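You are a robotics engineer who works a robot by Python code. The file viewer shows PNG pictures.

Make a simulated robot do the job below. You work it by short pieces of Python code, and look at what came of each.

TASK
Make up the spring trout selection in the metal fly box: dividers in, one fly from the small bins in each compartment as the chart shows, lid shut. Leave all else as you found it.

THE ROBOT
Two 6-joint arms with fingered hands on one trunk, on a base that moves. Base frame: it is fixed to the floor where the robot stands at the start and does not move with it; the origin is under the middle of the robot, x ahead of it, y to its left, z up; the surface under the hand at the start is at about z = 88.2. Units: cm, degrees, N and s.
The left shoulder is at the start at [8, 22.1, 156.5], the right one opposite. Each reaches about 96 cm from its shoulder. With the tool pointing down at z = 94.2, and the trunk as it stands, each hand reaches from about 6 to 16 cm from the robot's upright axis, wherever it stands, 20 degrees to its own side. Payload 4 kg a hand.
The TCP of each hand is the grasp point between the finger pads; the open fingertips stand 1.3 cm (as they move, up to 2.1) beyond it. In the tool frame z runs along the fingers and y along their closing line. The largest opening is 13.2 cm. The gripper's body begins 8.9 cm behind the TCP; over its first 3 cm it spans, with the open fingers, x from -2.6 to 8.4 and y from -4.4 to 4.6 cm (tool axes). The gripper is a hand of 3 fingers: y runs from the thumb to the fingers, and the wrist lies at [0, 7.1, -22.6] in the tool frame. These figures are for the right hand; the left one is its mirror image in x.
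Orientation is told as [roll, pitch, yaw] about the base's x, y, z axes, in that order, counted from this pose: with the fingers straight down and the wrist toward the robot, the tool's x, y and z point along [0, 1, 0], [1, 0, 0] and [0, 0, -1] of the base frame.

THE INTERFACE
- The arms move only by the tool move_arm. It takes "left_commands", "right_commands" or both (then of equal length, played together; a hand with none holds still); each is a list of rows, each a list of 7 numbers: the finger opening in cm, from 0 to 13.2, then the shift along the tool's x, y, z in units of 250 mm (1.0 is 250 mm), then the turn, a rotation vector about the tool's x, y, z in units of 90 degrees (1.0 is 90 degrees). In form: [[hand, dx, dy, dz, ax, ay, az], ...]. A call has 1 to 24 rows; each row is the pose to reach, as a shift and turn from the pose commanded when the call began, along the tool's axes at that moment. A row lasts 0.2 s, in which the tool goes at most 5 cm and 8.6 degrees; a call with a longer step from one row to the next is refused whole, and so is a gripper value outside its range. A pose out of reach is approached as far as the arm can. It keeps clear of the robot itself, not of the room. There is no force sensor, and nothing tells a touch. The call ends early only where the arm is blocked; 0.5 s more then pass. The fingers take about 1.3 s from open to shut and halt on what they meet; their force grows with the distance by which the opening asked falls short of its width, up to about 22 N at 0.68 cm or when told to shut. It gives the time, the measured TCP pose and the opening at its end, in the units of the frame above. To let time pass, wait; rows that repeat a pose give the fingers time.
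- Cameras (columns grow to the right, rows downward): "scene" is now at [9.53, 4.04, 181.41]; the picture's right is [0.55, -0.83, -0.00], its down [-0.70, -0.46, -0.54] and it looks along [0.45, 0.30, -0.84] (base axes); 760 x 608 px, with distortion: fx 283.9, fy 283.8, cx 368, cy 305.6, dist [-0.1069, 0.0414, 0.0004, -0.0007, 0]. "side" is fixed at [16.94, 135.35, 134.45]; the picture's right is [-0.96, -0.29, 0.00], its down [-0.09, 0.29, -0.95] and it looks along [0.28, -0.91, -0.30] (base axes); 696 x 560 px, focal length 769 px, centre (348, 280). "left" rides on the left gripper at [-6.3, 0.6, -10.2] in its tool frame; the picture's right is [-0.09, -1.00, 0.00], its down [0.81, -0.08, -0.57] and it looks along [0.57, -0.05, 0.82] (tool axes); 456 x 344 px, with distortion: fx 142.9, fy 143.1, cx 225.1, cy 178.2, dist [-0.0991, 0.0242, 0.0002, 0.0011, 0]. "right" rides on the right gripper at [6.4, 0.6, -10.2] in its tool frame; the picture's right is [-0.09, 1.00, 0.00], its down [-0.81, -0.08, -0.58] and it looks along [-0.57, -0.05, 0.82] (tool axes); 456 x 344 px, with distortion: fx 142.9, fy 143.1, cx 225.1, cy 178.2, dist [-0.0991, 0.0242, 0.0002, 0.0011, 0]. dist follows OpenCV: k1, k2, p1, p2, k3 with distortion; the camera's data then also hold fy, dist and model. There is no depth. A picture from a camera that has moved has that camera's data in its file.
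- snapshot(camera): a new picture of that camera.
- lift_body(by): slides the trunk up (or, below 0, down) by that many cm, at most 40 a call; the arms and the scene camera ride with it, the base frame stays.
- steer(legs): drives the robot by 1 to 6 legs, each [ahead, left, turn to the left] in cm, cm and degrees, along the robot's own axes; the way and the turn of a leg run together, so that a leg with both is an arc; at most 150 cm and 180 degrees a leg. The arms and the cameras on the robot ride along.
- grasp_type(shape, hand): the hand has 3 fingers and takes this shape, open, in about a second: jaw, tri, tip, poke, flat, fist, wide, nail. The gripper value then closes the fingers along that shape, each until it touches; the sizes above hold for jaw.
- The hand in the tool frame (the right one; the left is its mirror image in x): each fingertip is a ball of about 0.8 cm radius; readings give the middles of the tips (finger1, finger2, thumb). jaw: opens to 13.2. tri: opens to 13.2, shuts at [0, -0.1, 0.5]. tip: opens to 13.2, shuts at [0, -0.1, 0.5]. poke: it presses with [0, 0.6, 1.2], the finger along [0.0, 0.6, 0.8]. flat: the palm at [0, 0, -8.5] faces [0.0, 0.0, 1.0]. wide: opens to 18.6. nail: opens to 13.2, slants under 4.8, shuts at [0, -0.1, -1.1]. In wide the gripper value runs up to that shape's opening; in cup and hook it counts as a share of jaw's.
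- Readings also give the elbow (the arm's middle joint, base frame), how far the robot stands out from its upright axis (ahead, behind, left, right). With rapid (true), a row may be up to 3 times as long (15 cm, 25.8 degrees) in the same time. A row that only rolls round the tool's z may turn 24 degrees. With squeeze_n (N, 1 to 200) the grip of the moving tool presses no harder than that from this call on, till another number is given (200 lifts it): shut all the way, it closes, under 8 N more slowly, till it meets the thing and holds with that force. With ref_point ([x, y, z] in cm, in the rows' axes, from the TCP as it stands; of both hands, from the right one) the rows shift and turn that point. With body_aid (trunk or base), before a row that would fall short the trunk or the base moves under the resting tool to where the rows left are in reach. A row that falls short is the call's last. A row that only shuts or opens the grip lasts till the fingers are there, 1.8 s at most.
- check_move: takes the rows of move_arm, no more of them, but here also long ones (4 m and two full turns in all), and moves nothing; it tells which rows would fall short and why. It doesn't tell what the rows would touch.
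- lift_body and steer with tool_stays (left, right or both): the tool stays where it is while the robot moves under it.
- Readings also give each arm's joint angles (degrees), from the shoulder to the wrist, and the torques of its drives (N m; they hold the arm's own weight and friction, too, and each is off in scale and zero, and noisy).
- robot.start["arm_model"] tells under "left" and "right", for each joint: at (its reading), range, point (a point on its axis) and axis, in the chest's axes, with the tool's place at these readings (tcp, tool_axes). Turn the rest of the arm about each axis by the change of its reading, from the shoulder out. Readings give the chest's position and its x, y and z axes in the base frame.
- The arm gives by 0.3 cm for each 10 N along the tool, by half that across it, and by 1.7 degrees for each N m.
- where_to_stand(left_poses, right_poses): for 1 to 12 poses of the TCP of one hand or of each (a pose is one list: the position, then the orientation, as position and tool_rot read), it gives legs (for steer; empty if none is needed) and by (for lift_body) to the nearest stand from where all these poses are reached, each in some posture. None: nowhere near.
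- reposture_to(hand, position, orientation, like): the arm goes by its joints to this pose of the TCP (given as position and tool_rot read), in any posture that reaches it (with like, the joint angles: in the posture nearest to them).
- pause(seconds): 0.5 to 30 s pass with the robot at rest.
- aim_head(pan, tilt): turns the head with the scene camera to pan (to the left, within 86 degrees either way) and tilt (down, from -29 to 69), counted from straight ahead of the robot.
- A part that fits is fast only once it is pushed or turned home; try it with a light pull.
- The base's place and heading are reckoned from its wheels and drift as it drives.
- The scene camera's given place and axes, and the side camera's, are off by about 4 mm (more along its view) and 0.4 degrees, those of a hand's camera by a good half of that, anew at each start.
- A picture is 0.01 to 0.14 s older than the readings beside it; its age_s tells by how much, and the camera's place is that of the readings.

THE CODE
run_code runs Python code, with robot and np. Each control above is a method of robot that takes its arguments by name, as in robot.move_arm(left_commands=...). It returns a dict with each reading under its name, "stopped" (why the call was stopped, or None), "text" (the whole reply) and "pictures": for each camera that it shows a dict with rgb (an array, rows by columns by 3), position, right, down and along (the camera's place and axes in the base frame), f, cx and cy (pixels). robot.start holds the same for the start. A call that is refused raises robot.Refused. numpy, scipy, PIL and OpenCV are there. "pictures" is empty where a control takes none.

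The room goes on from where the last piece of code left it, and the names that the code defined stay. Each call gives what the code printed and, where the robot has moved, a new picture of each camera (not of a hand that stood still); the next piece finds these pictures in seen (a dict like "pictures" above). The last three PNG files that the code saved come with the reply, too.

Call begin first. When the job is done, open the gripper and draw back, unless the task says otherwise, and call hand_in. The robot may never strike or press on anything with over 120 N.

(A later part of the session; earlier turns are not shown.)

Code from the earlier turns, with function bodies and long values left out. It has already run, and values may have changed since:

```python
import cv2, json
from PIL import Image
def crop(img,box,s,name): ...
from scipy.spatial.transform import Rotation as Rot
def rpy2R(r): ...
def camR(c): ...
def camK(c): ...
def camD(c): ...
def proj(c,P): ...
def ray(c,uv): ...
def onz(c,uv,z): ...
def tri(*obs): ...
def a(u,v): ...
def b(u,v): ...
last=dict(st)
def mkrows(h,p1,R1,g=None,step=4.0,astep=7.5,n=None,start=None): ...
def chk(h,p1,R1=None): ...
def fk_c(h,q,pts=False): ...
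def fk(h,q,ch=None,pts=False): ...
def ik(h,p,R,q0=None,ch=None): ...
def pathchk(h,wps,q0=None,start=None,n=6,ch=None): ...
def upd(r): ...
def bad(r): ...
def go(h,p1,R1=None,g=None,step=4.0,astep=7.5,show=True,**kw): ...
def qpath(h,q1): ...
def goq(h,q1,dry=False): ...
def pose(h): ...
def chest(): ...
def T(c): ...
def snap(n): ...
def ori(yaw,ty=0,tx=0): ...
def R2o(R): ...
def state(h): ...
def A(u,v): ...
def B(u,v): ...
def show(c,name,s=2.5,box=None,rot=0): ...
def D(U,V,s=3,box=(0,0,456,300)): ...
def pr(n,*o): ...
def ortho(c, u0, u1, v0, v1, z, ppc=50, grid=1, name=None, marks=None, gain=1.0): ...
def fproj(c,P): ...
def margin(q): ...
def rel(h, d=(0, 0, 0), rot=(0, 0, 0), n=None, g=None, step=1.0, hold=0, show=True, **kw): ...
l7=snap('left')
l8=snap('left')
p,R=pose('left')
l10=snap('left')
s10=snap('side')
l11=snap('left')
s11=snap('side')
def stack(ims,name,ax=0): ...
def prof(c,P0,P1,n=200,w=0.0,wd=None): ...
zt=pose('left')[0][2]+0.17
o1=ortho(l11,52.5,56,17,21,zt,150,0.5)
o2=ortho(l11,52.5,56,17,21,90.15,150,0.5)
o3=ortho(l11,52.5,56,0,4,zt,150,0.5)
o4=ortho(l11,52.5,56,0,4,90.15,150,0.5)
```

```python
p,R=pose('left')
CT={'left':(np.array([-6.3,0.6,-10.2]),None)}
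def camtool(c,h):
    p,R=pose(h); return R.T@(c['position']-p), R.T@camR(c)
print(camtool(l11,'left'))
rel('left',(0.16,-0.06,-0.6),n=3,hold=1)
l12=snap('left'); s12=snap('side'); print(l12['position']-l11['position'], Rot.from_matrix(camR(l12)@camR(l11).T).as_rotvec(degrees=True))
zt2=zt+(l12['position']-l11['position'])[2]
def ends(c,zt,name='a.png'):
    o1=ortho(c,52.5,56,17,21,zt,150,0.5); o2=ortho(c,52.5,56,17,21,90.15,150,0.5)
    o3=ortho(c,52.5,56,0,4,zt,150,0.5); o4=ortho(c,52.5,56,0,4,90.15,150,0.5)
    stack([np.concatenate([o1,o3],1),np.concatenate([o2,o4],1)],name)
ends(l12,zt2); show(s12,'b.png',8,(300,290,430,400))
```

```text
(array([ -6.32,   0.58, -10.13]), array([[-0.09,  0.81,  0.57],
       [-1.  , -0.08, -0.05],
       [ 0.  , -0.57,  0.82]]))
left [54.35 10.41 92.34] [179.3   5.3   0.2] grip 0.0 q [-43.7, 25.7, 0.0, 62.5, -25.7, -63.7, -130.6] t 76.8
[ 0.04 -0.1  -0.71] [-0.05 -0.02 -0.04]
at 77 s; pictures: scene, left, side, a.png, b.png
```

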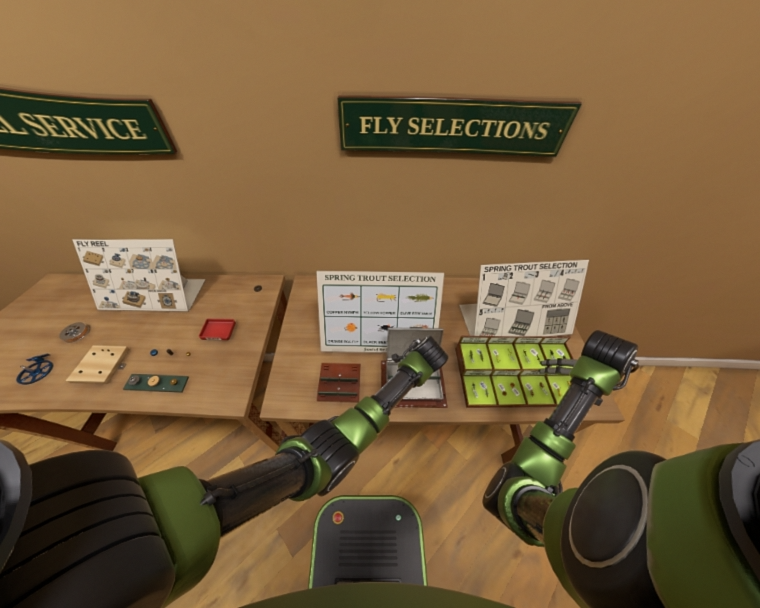

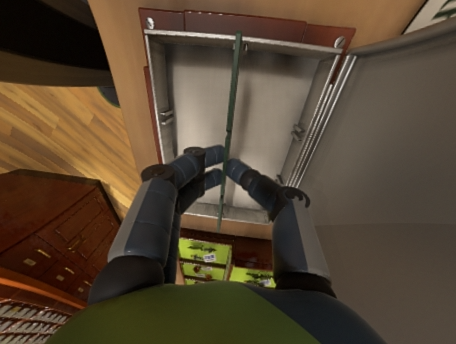

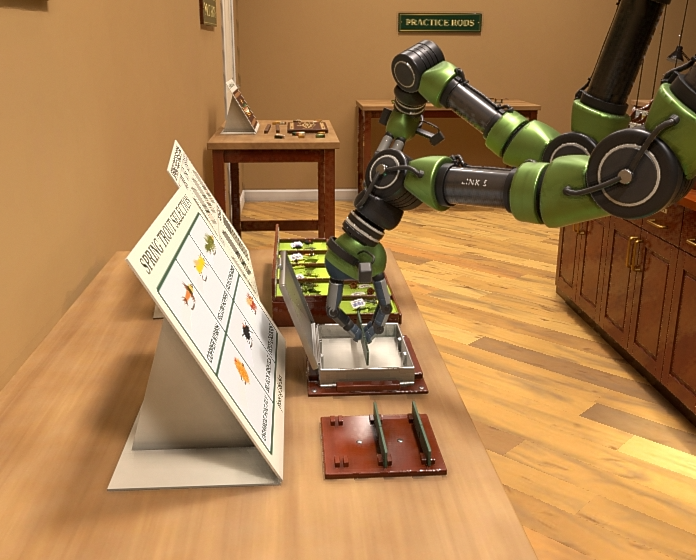

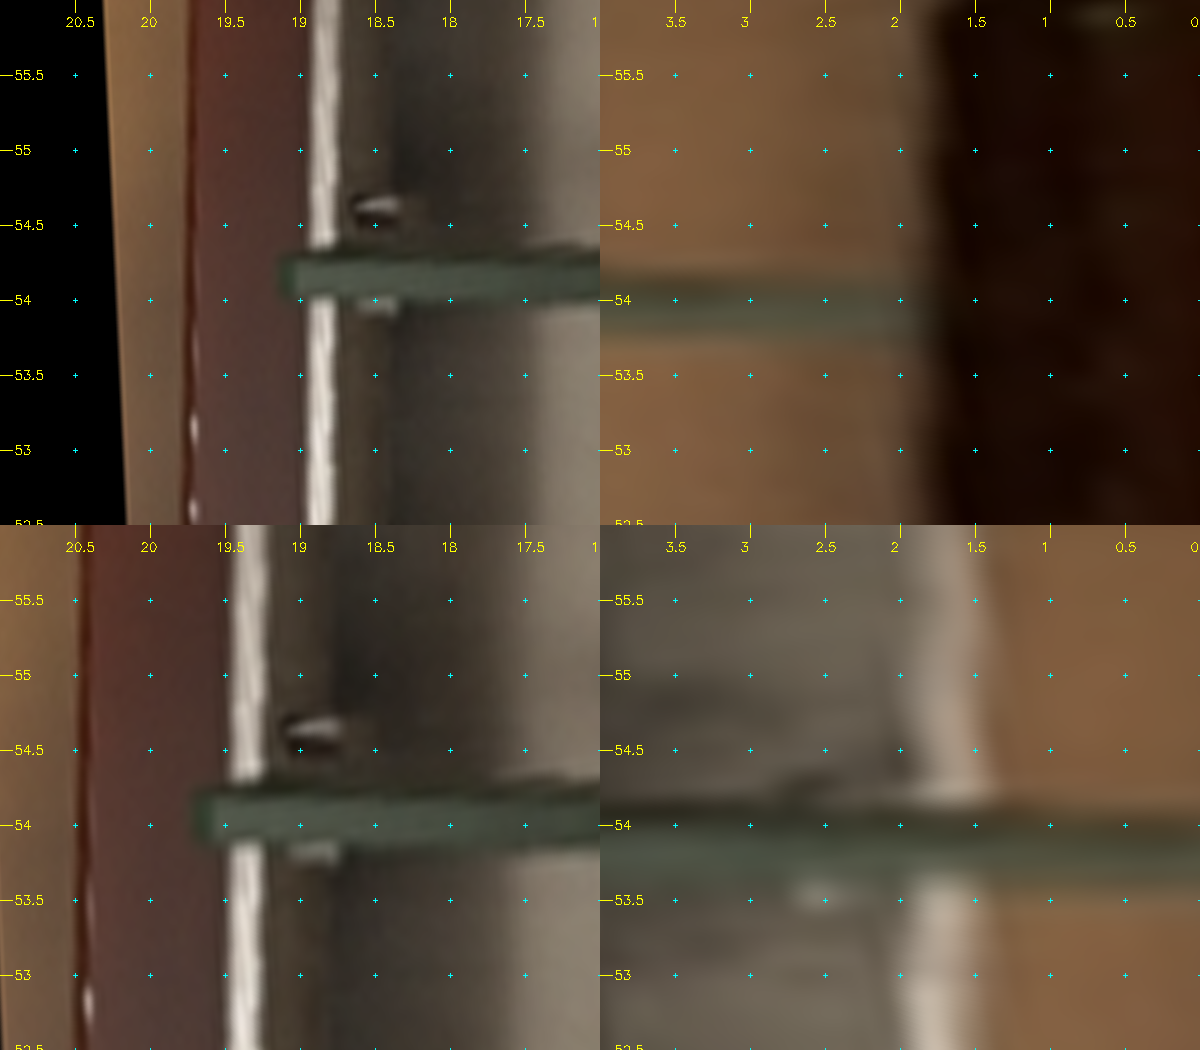

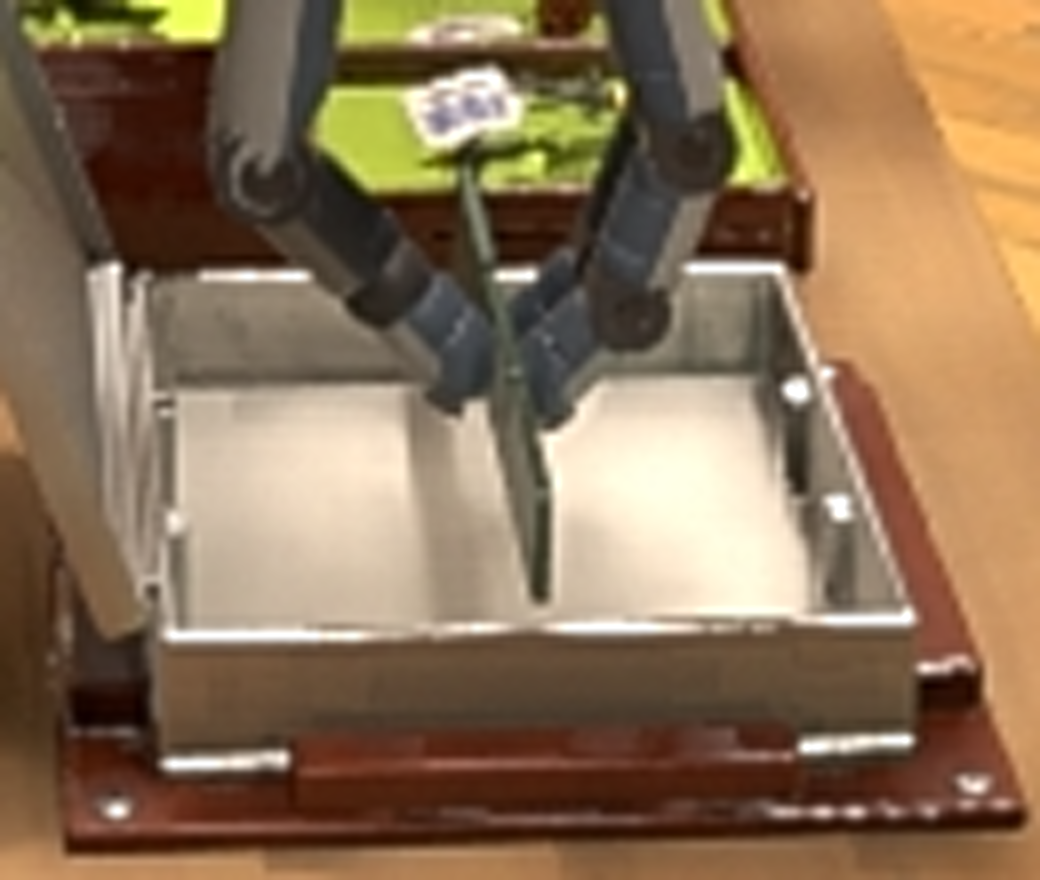

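```python
rel('left',(0.04,0.0,-1.1),n=6,hold=1)
l13=snap('left'); s13=snap('side'); print(l13['position']-l12['position'], Rot.from_matrix(camR(l13)@camR(l12).T).as_rotvec(degrees=True))
print(last['left_joint torques'],last['left_fingertips'])
show(l13,'a.png',4,(120,0,340,260)); show(s13,'b.png',8,(300,290,430,400))
```

```text
left [54.41 10.32 91.28] [179.3   5.3   0.5] grip 0.0 q [-43.6, 26.2, 0.0, 59.9, -26.2, -61.9, -129.7] t 78.4
[ 0.25 -0.07 -0.97] [ 0.33  0.02 -0.01]
[-0.73, 17.86, 0.43, 6.09, -0.39, 0.24, 0.05] [[-1.18, 0.66, 0.46], [1.21, 0.73, 0.45], [0.06, -0.75, 0.33]]
at 78 s; pictures: scene, left, side, a.png, b.png
```

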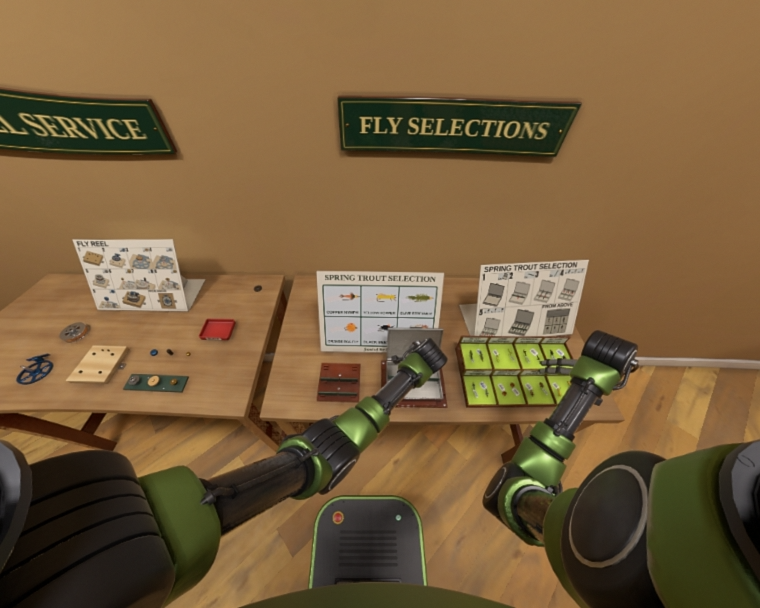

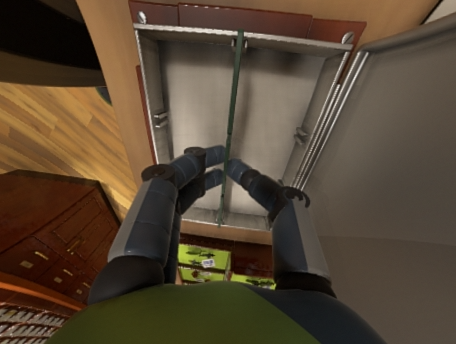

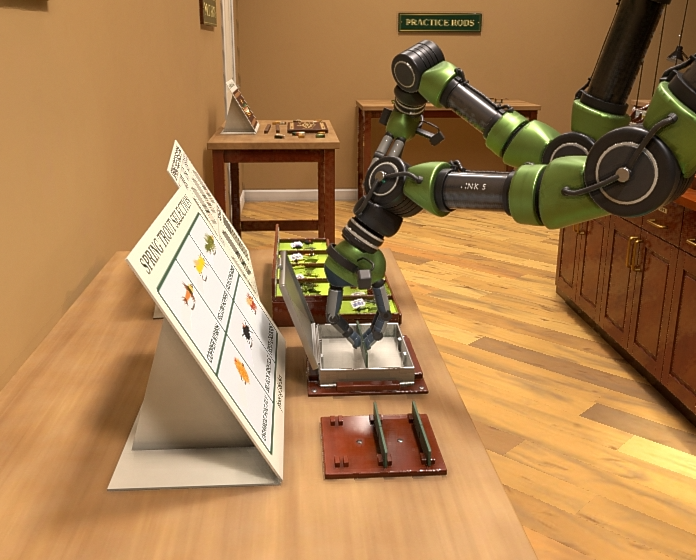

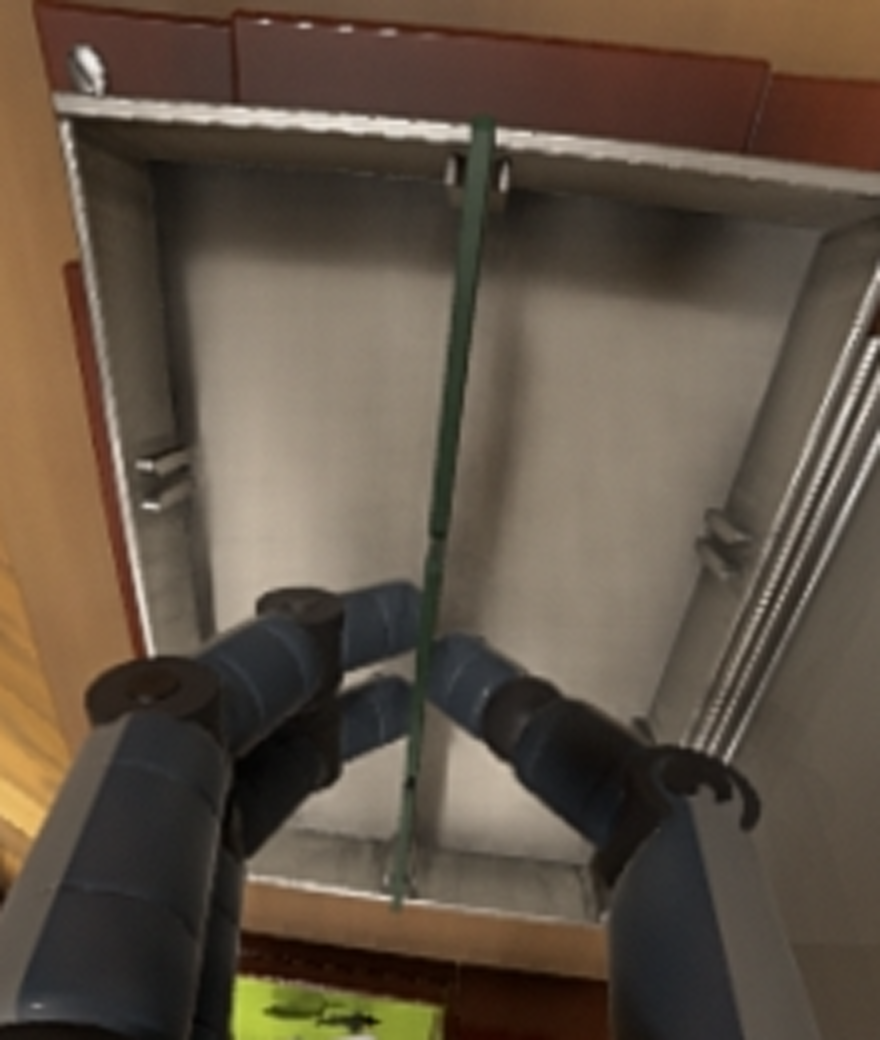

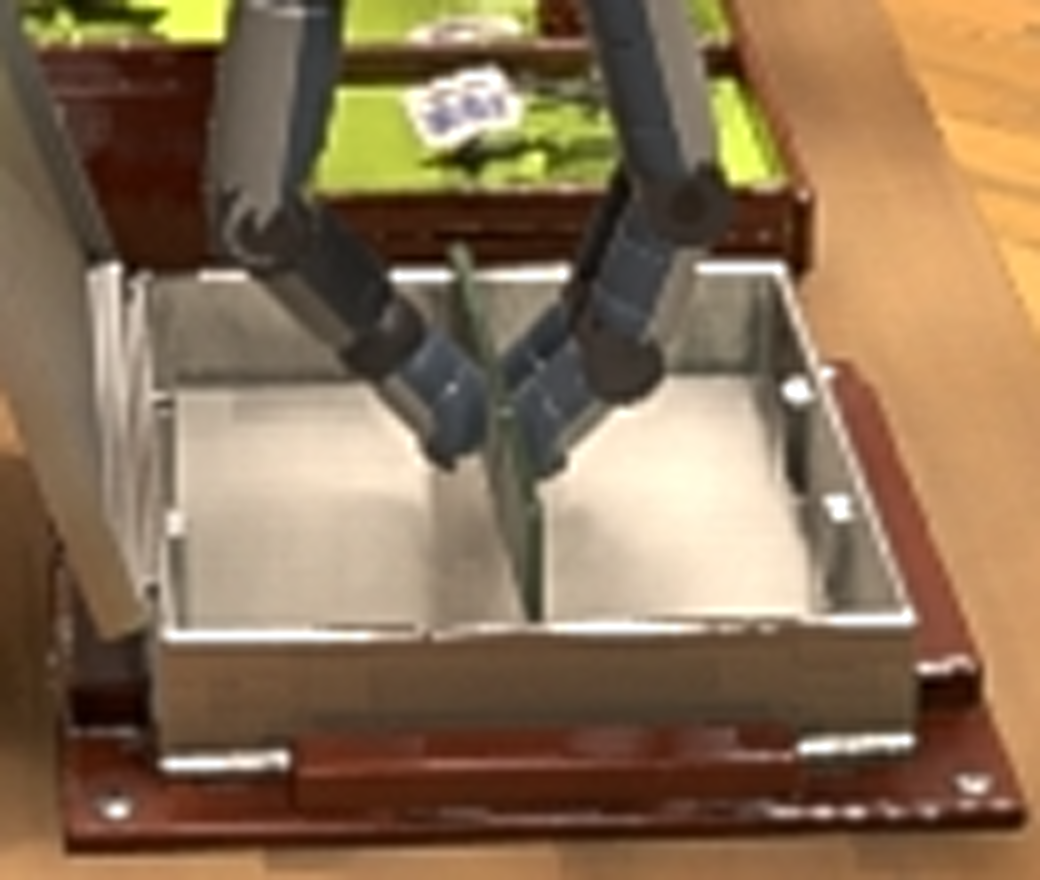

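```python
o1=ortho(l13,52.5,56,17,21,92.1,150,0.5,gain=1.6); o2=ortho(l13,52.5,56,17,21,89.9,150,0.5,gain=1.6)
o3=ortho(l13,52.5,56,0,4,90.8,150,0.5,gain=1.6); o4=ortho(l13,52.5,56,0,4,89.9,150,0.5,gain=1.6)
stack([np.concatenate([o1,o3],1),np.concatenate([o2,o4],1)],'a.png')
print(l13['position'])
ims=[cv2.resize(s['rgb'][305:380,345:385],None,fx=12,fy=12,interpolation=cv2.INTER_CUBIC) for s in (s11,s12,s13)]
stack(ims,'b.png',1)
o=ortho(l7,53,55.5,17.5,20,89.9,300,0.5,gain=1.8,name='c.png')
```

```text
[ 54.83  16.62 101.49]
at 78 s; pictures: a.png, b.png, c.png
```

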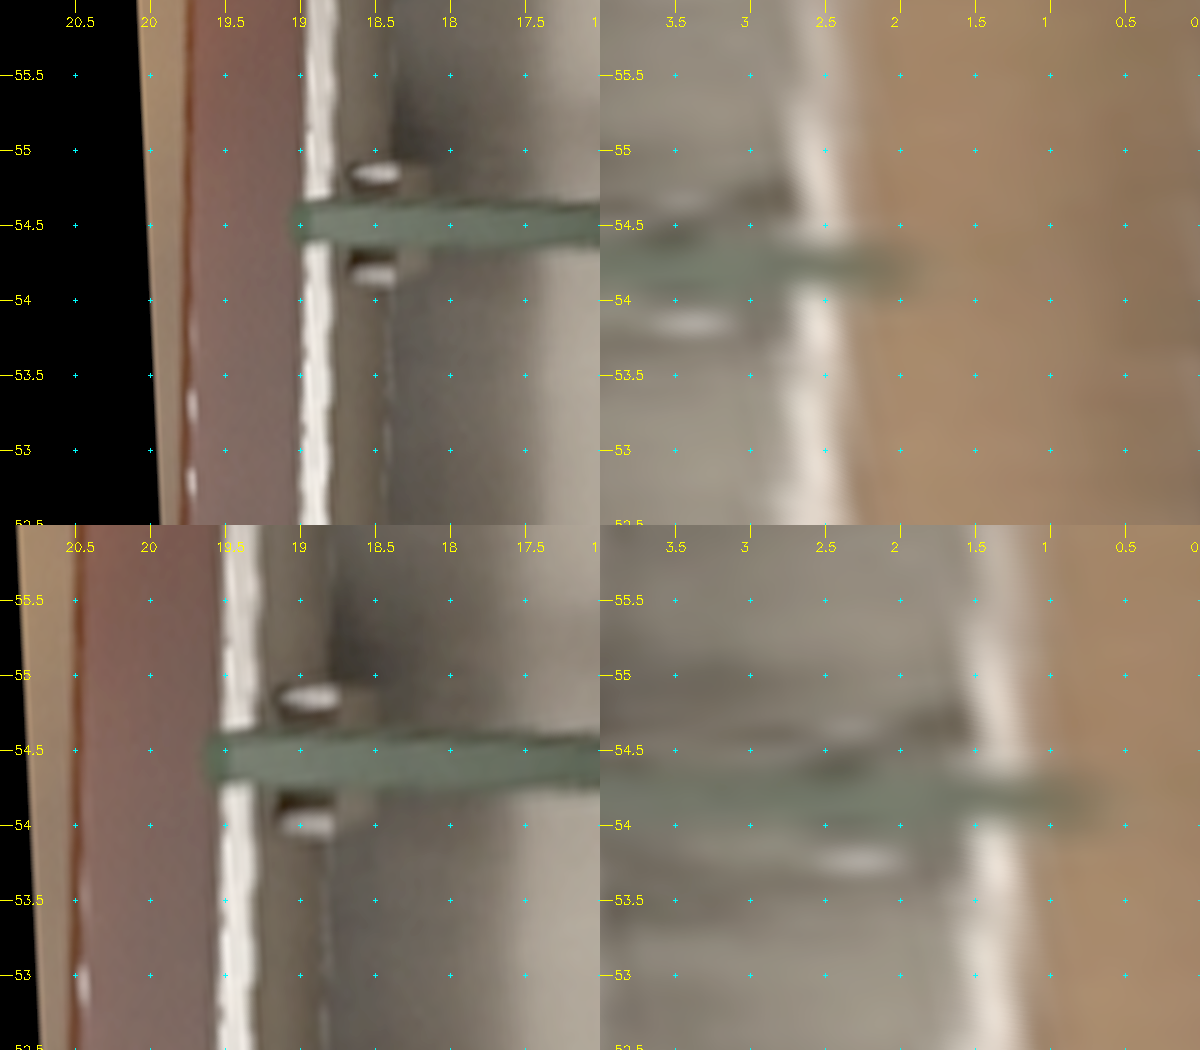

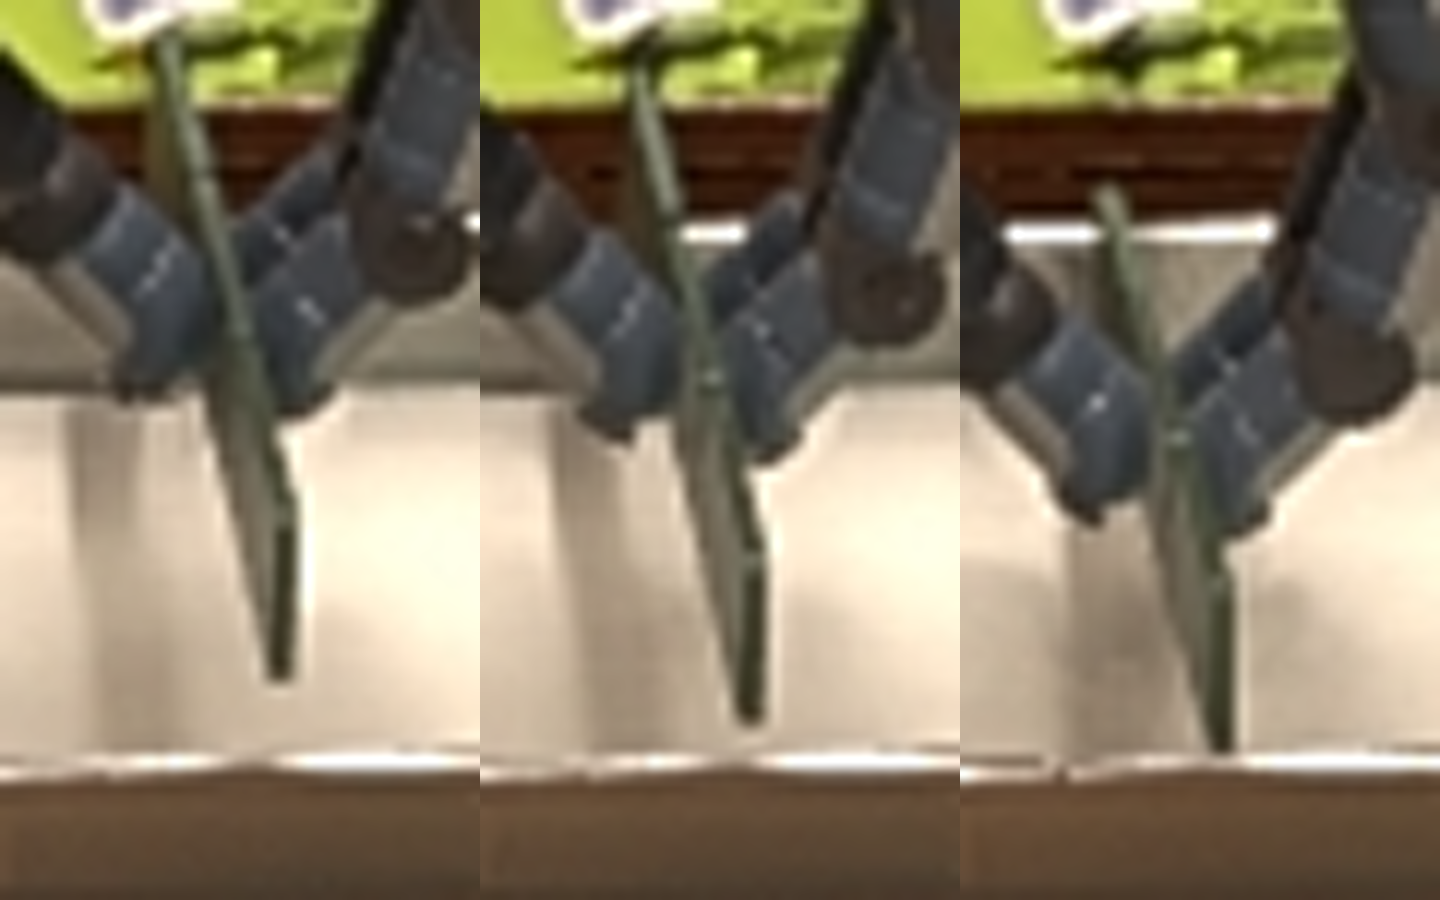

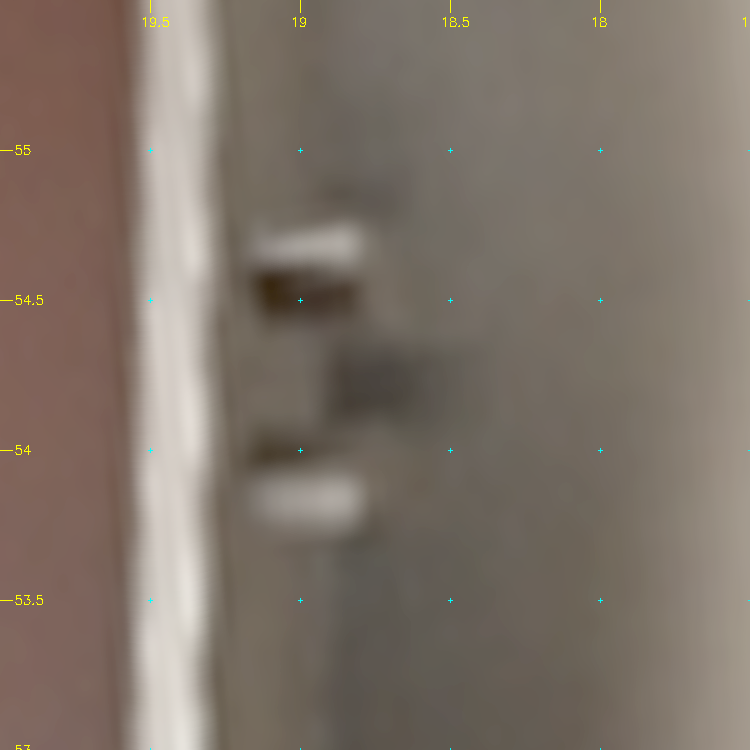

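```python
rel('left',(-0.04,-0.17,0.05),n=2,hold=2)
rel('left',(0,0,-0.6),n=4,hold=1)
l14=snap('left'); s14=snap('side')
print(last['left_joint torques'],last['left_fingertips'])
show(l14,'a.png',4,(120,0,340,260)); show(s14,'b.png',8,(300,290,430,400))
```

```text
left [54.32 10.33 91.25] [179.3   5.3   0.4] grip 0.0 q [-43.7, 26.3, 0.0, 59.8, -26.2, -61.9, -129.5] t 79.2
left [54.32 10.28 90.79] [179.3   5.3   0.3] grip 0.0 q [-43.7, 26.4, 0.0, 58.7, -26.4, -60.9, -129.1] t 80.4
[-0.69, 19.26, 0.13, 6.7, -0.28, 0.36, 0.14] [[-1.18, 0.66, 0.46], [1.21, 0.73, 0.45], [0.06, -0.75, 0.33]]
at 80 s; pictures: scene, left, side, a.png, b.png
```

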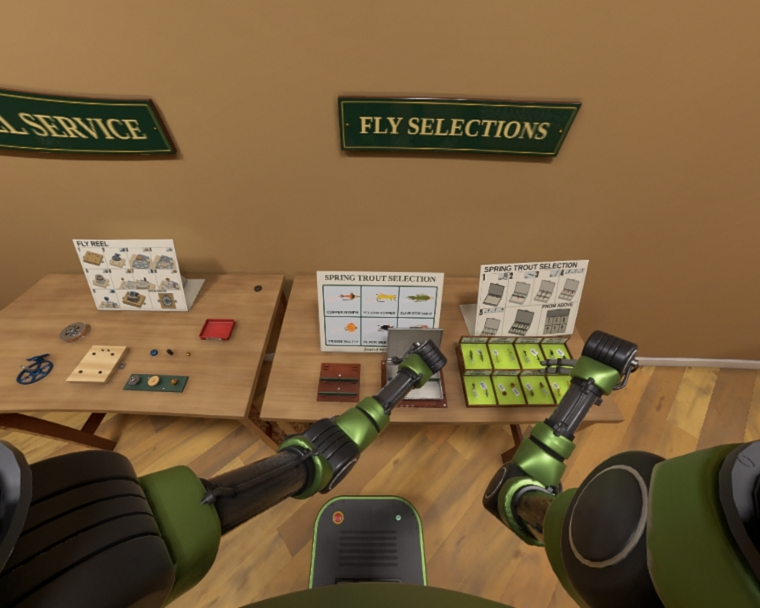

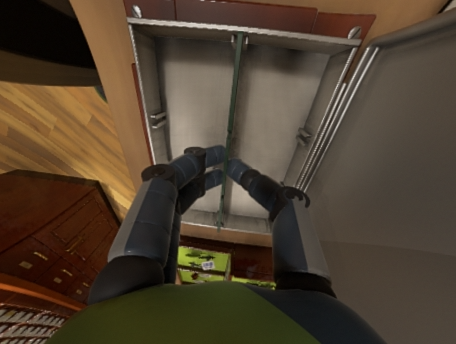

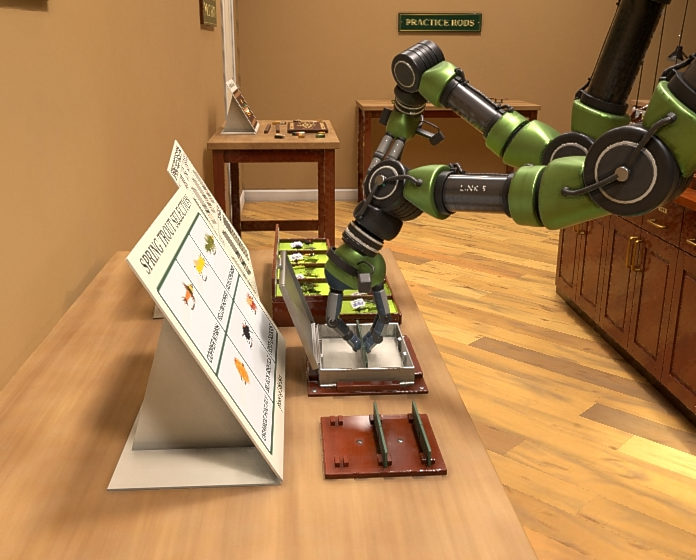

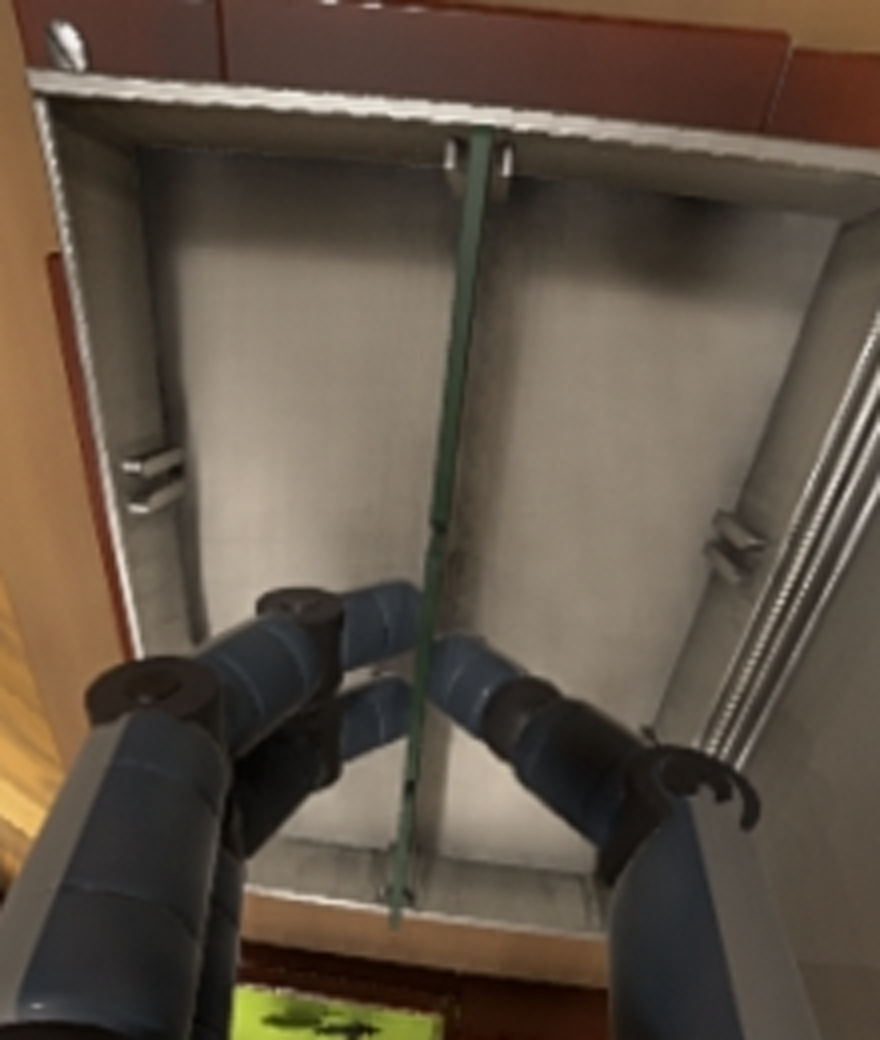

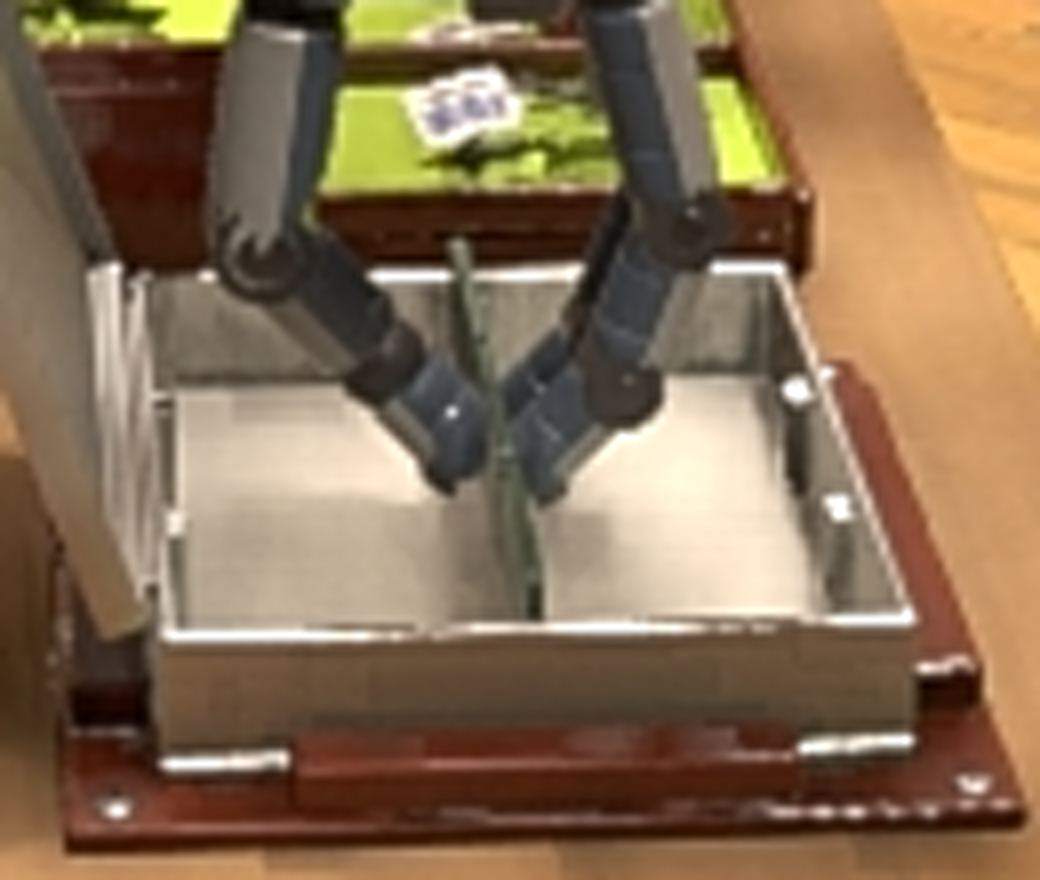

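```python
for k in range(3):
    rel('left',(0,0,-0.42),n=3,hold=1); print(last['left_joint torques'])
l15=snap('left'); s15=snap('side')
show(l15,'a.png',4,(120,0,340,260)); show(s15,'b.png',8,(300,290,430,400))
```

```text
left [54.37 10.29 90.42] [179.3   5.3   0.3] grip 0.0 q [-43.7, 26.6, 0.0, 57.8, -26.6, -60.3, -128.7] t 81.2
[-0.82, 19.01, 0.3, 6.9, -0.33, 0.35, 0.15]
left [54.41 10.23 89.9 ] [179.3   5.3   0.3] grip 0.0 q [-43.7, 27.0, 0.0, 56.3, -26.9, -59.3, -128.0] t 82.3
[-1.48, 19.21, 0.21, 6.5, -0.23, 0.4, 0.19]
left [54.37 10.34 89.71] [179.3   5.2   0.2] grip 0.0 q [-43.7, 27.2, 0.0, 55.6, -27.1, -58.8, -127.8] t 83.1
[-0.93, 16.74, -0.13, 5.2, -0.16, 0.45, 0.23]
at 83 s; pictures: scene, left, side, a.png, b.png
```

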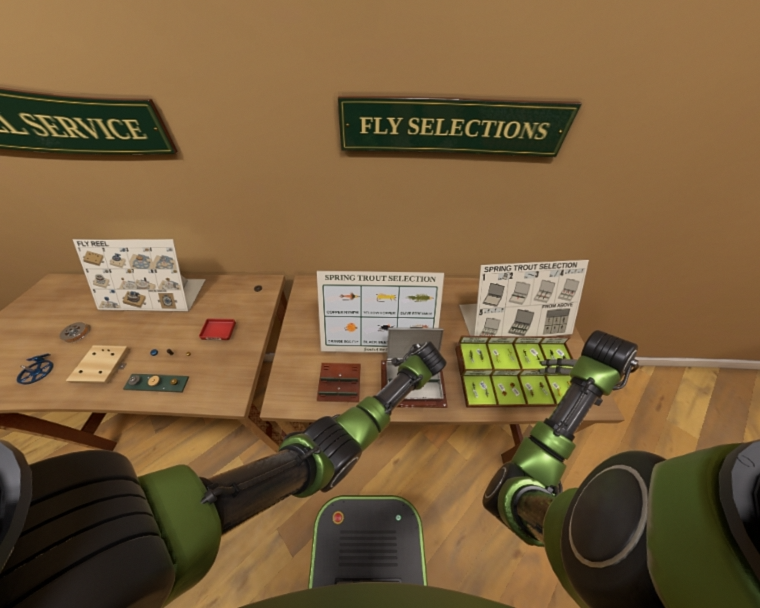

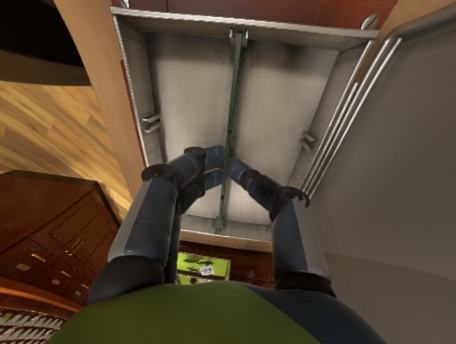

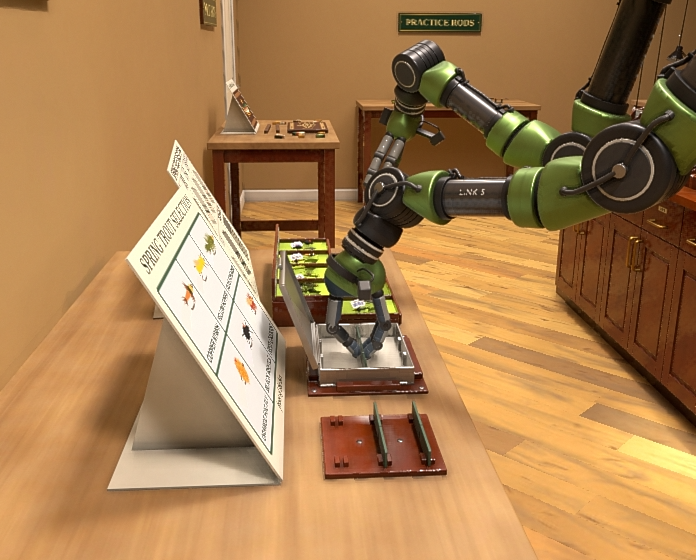

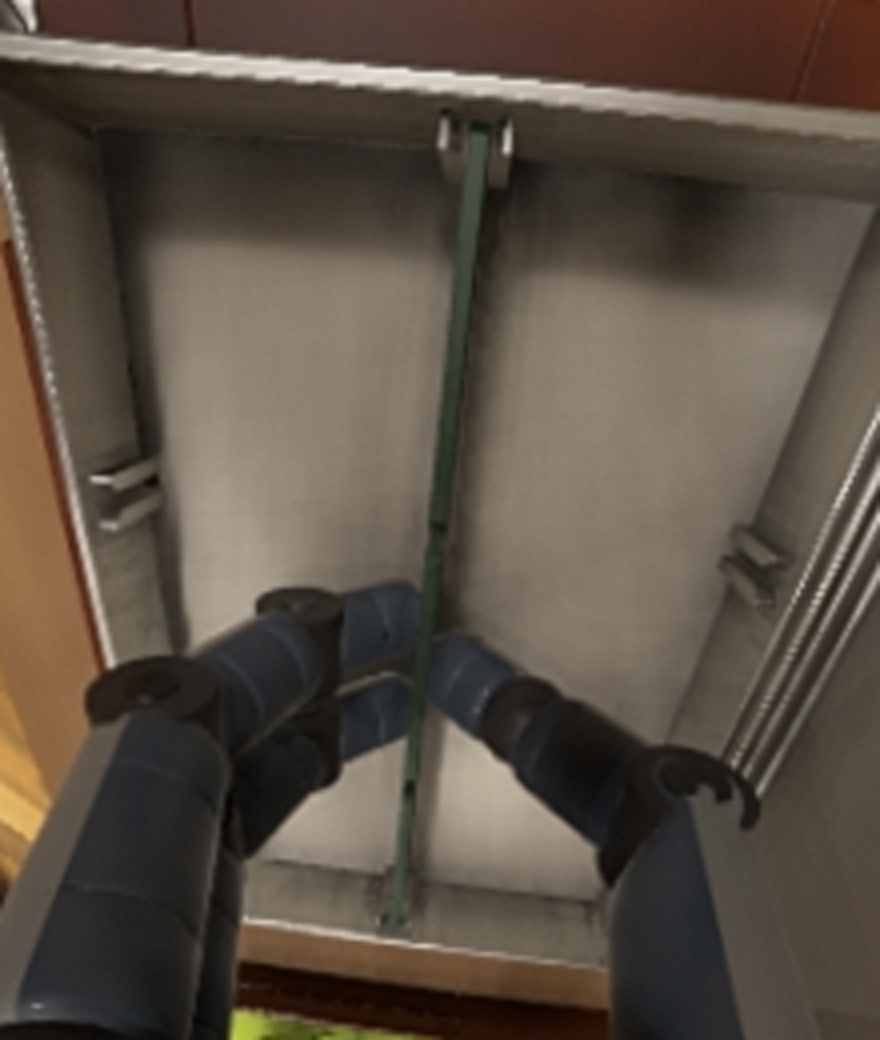

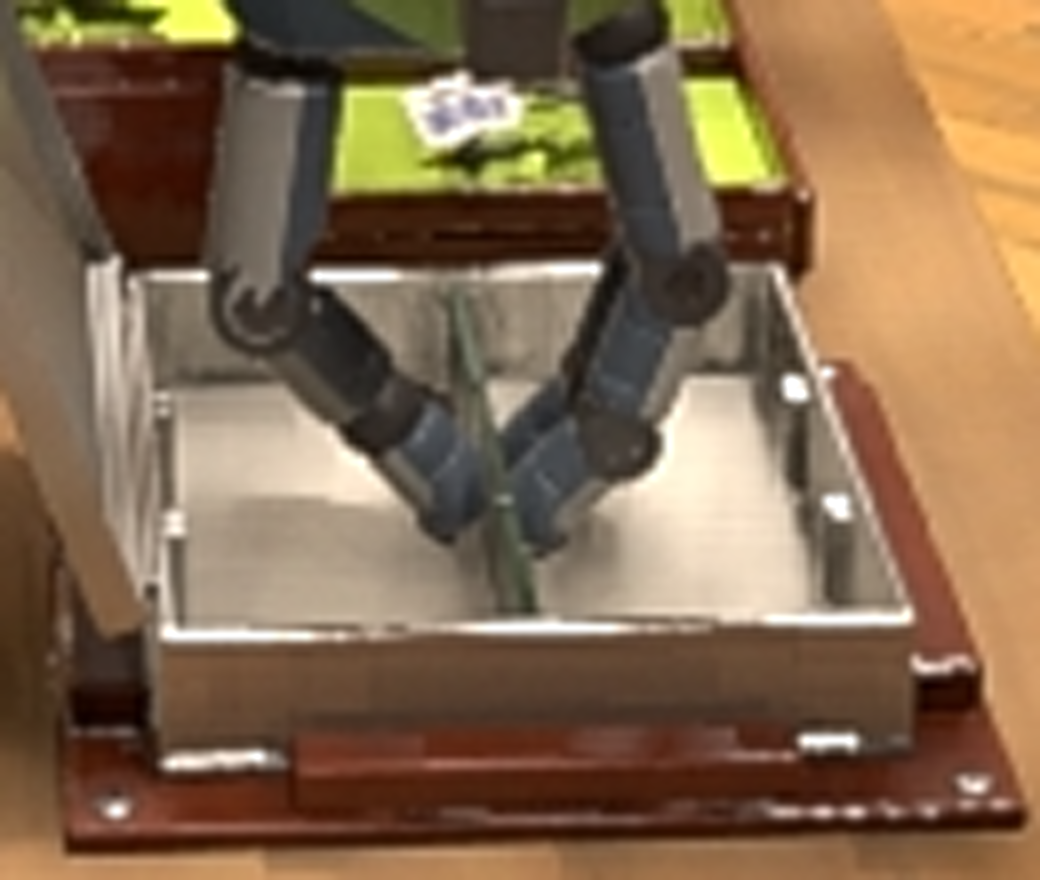

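```python
rel('left',(-0.05,0,-0.25),n=2,hold=1); print(last['left_joint torques'])
rel('left',(-0.03,0,0.25),n=2)
rel('left',g=1.6,n=1,hold=2)
rel('left',(0,0,4),step=1)
l16=snap('left'); s16=snap('side')
show(l16,'a.png',4,(120,0,340,260)); show(s16,'b.png',8,(300,290,430,400))
```

```text
left [54.37 10.34 89.68] [179.3   5.1   0.1] grip 0.0 q [-43.7, 27.1, 0.0, 55.6, -27.1, -58.6, -127.7] t 83.8
[-0.84, 14.74, 0.05, 3.06, -0.03, 0.32, 0.2]
left [54.36 10.32 89.7 ] [179.3   5.1   0.1] grip 0.0 q [-43.7, 27.1, 0.0, 55.7, -27.1, -58.8, -127.7] t 84.5
left [54.23 10.31 89.66] [179.3   5.1   0.1] grip 1.62 q [-43.8, 27.0, 0.0, 55.8, -27.2, -58.8, -127.6] t 86.6
left [54.29 10.48 93.42] [179.3   5.3   0.2] grip 1.52 q [-43.7, 25.6, 0.0, 64.6, -25.4, -65.4, -131.4] t 88.0
at 88 s; pictures: scene, left, side, a.png, b.png
```

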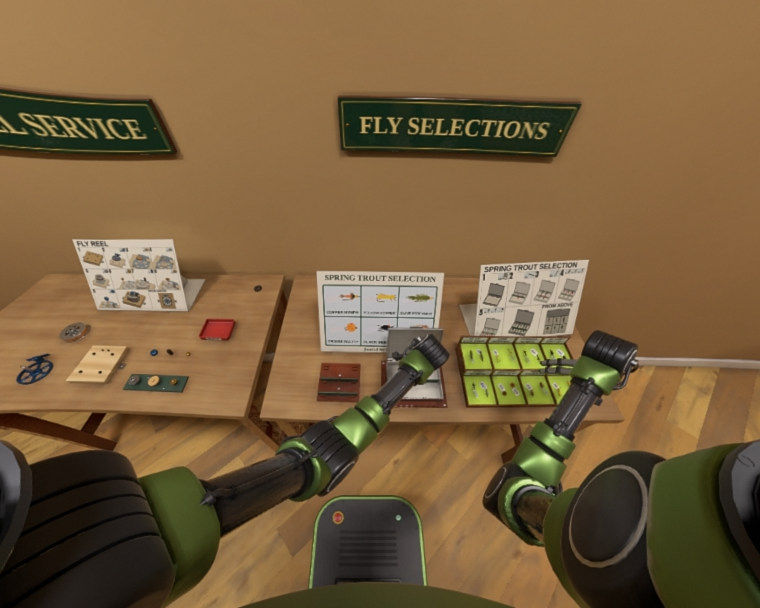

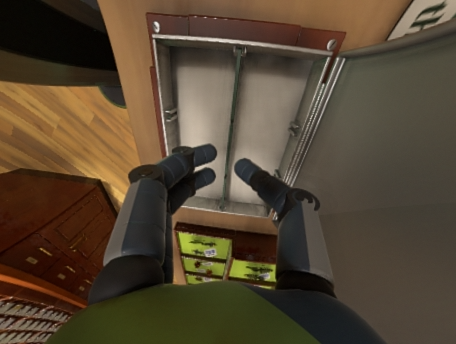

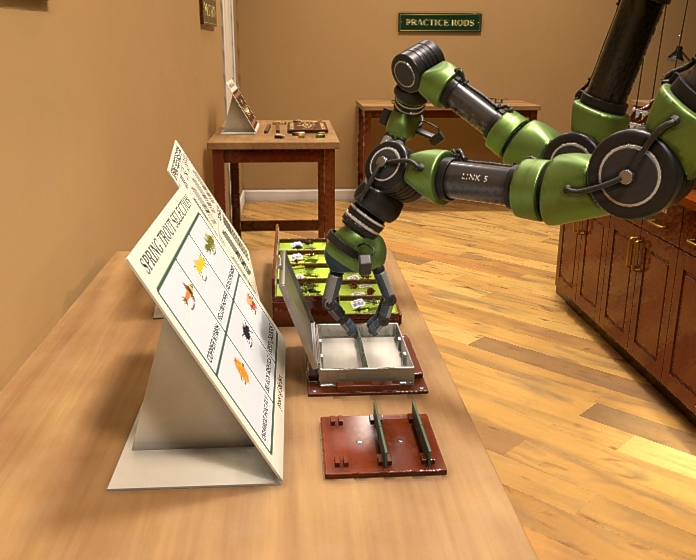

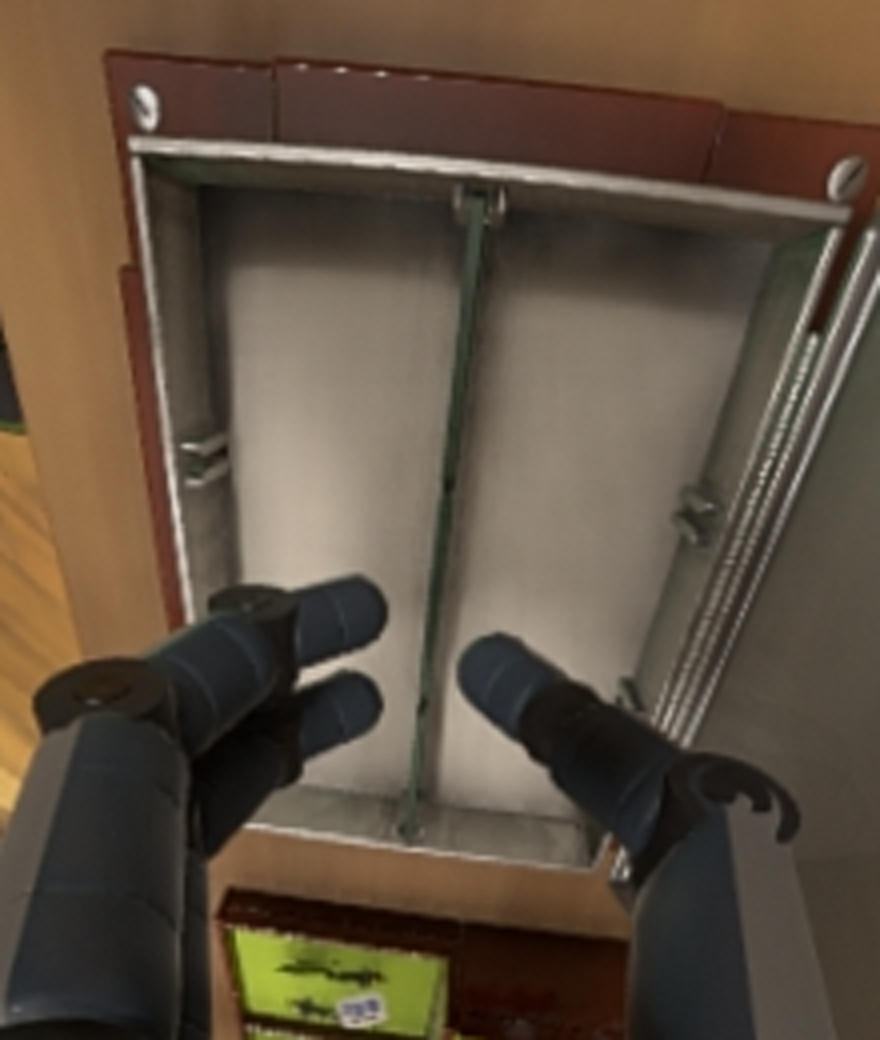

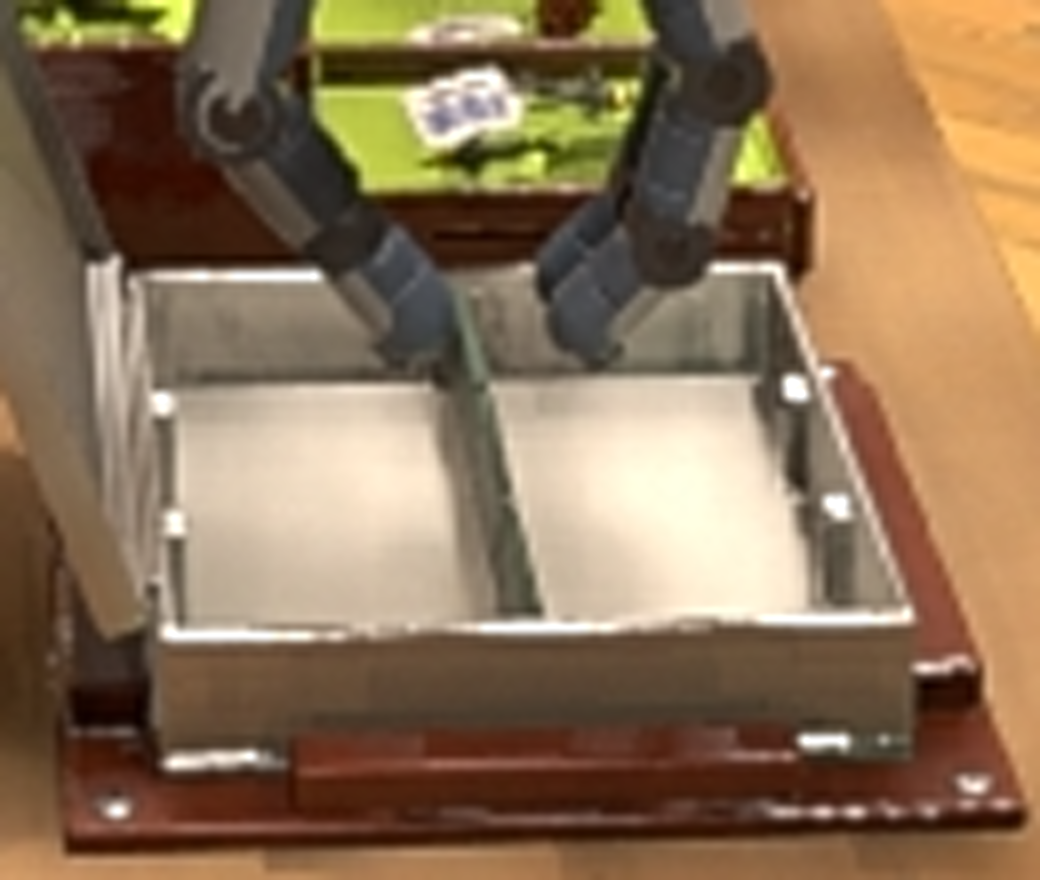

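```python
RP=ori(-180.8,5.5)
go('left',[54.3,10.5,95],RP,g=1.8)
go('left',[54.6,32.75,95],RP,step=3)
go('left',[54.62,32.75,92],RP,step=1.5)
l17=snap('left'); s17=snap('side')
_=ortho(l17,47,62,25,47,89.75,55,1,'a.png',marks=[pose('left')[0]])
show(s17,'b.png',6,(300,350,450,500))
```

```text
left [54.29 10.19 95.  ] [179.3   5.6   0.3] grip 1.69 q [-43.6, 25.6, 0.0, 67.2, -24.5, -68.1, -132.9] t 88.7
left [54.55 32.98 95.23] [179.1   5.5  -0.1] grip 1.69 q [-20.3, 5.8, 0.0, 95.2, -11.6, -68.3, -159.3] t 90.8
left [54.57 32.54 91.89] [179.3   5.5  -0. ] grip 1.69 q [-20.8, 5.9, 0.0, 89.4, -12.6, -62.9, -157.4] t 92.0
at 92 s; pictures: scene, left, side, a.png, b.png
```

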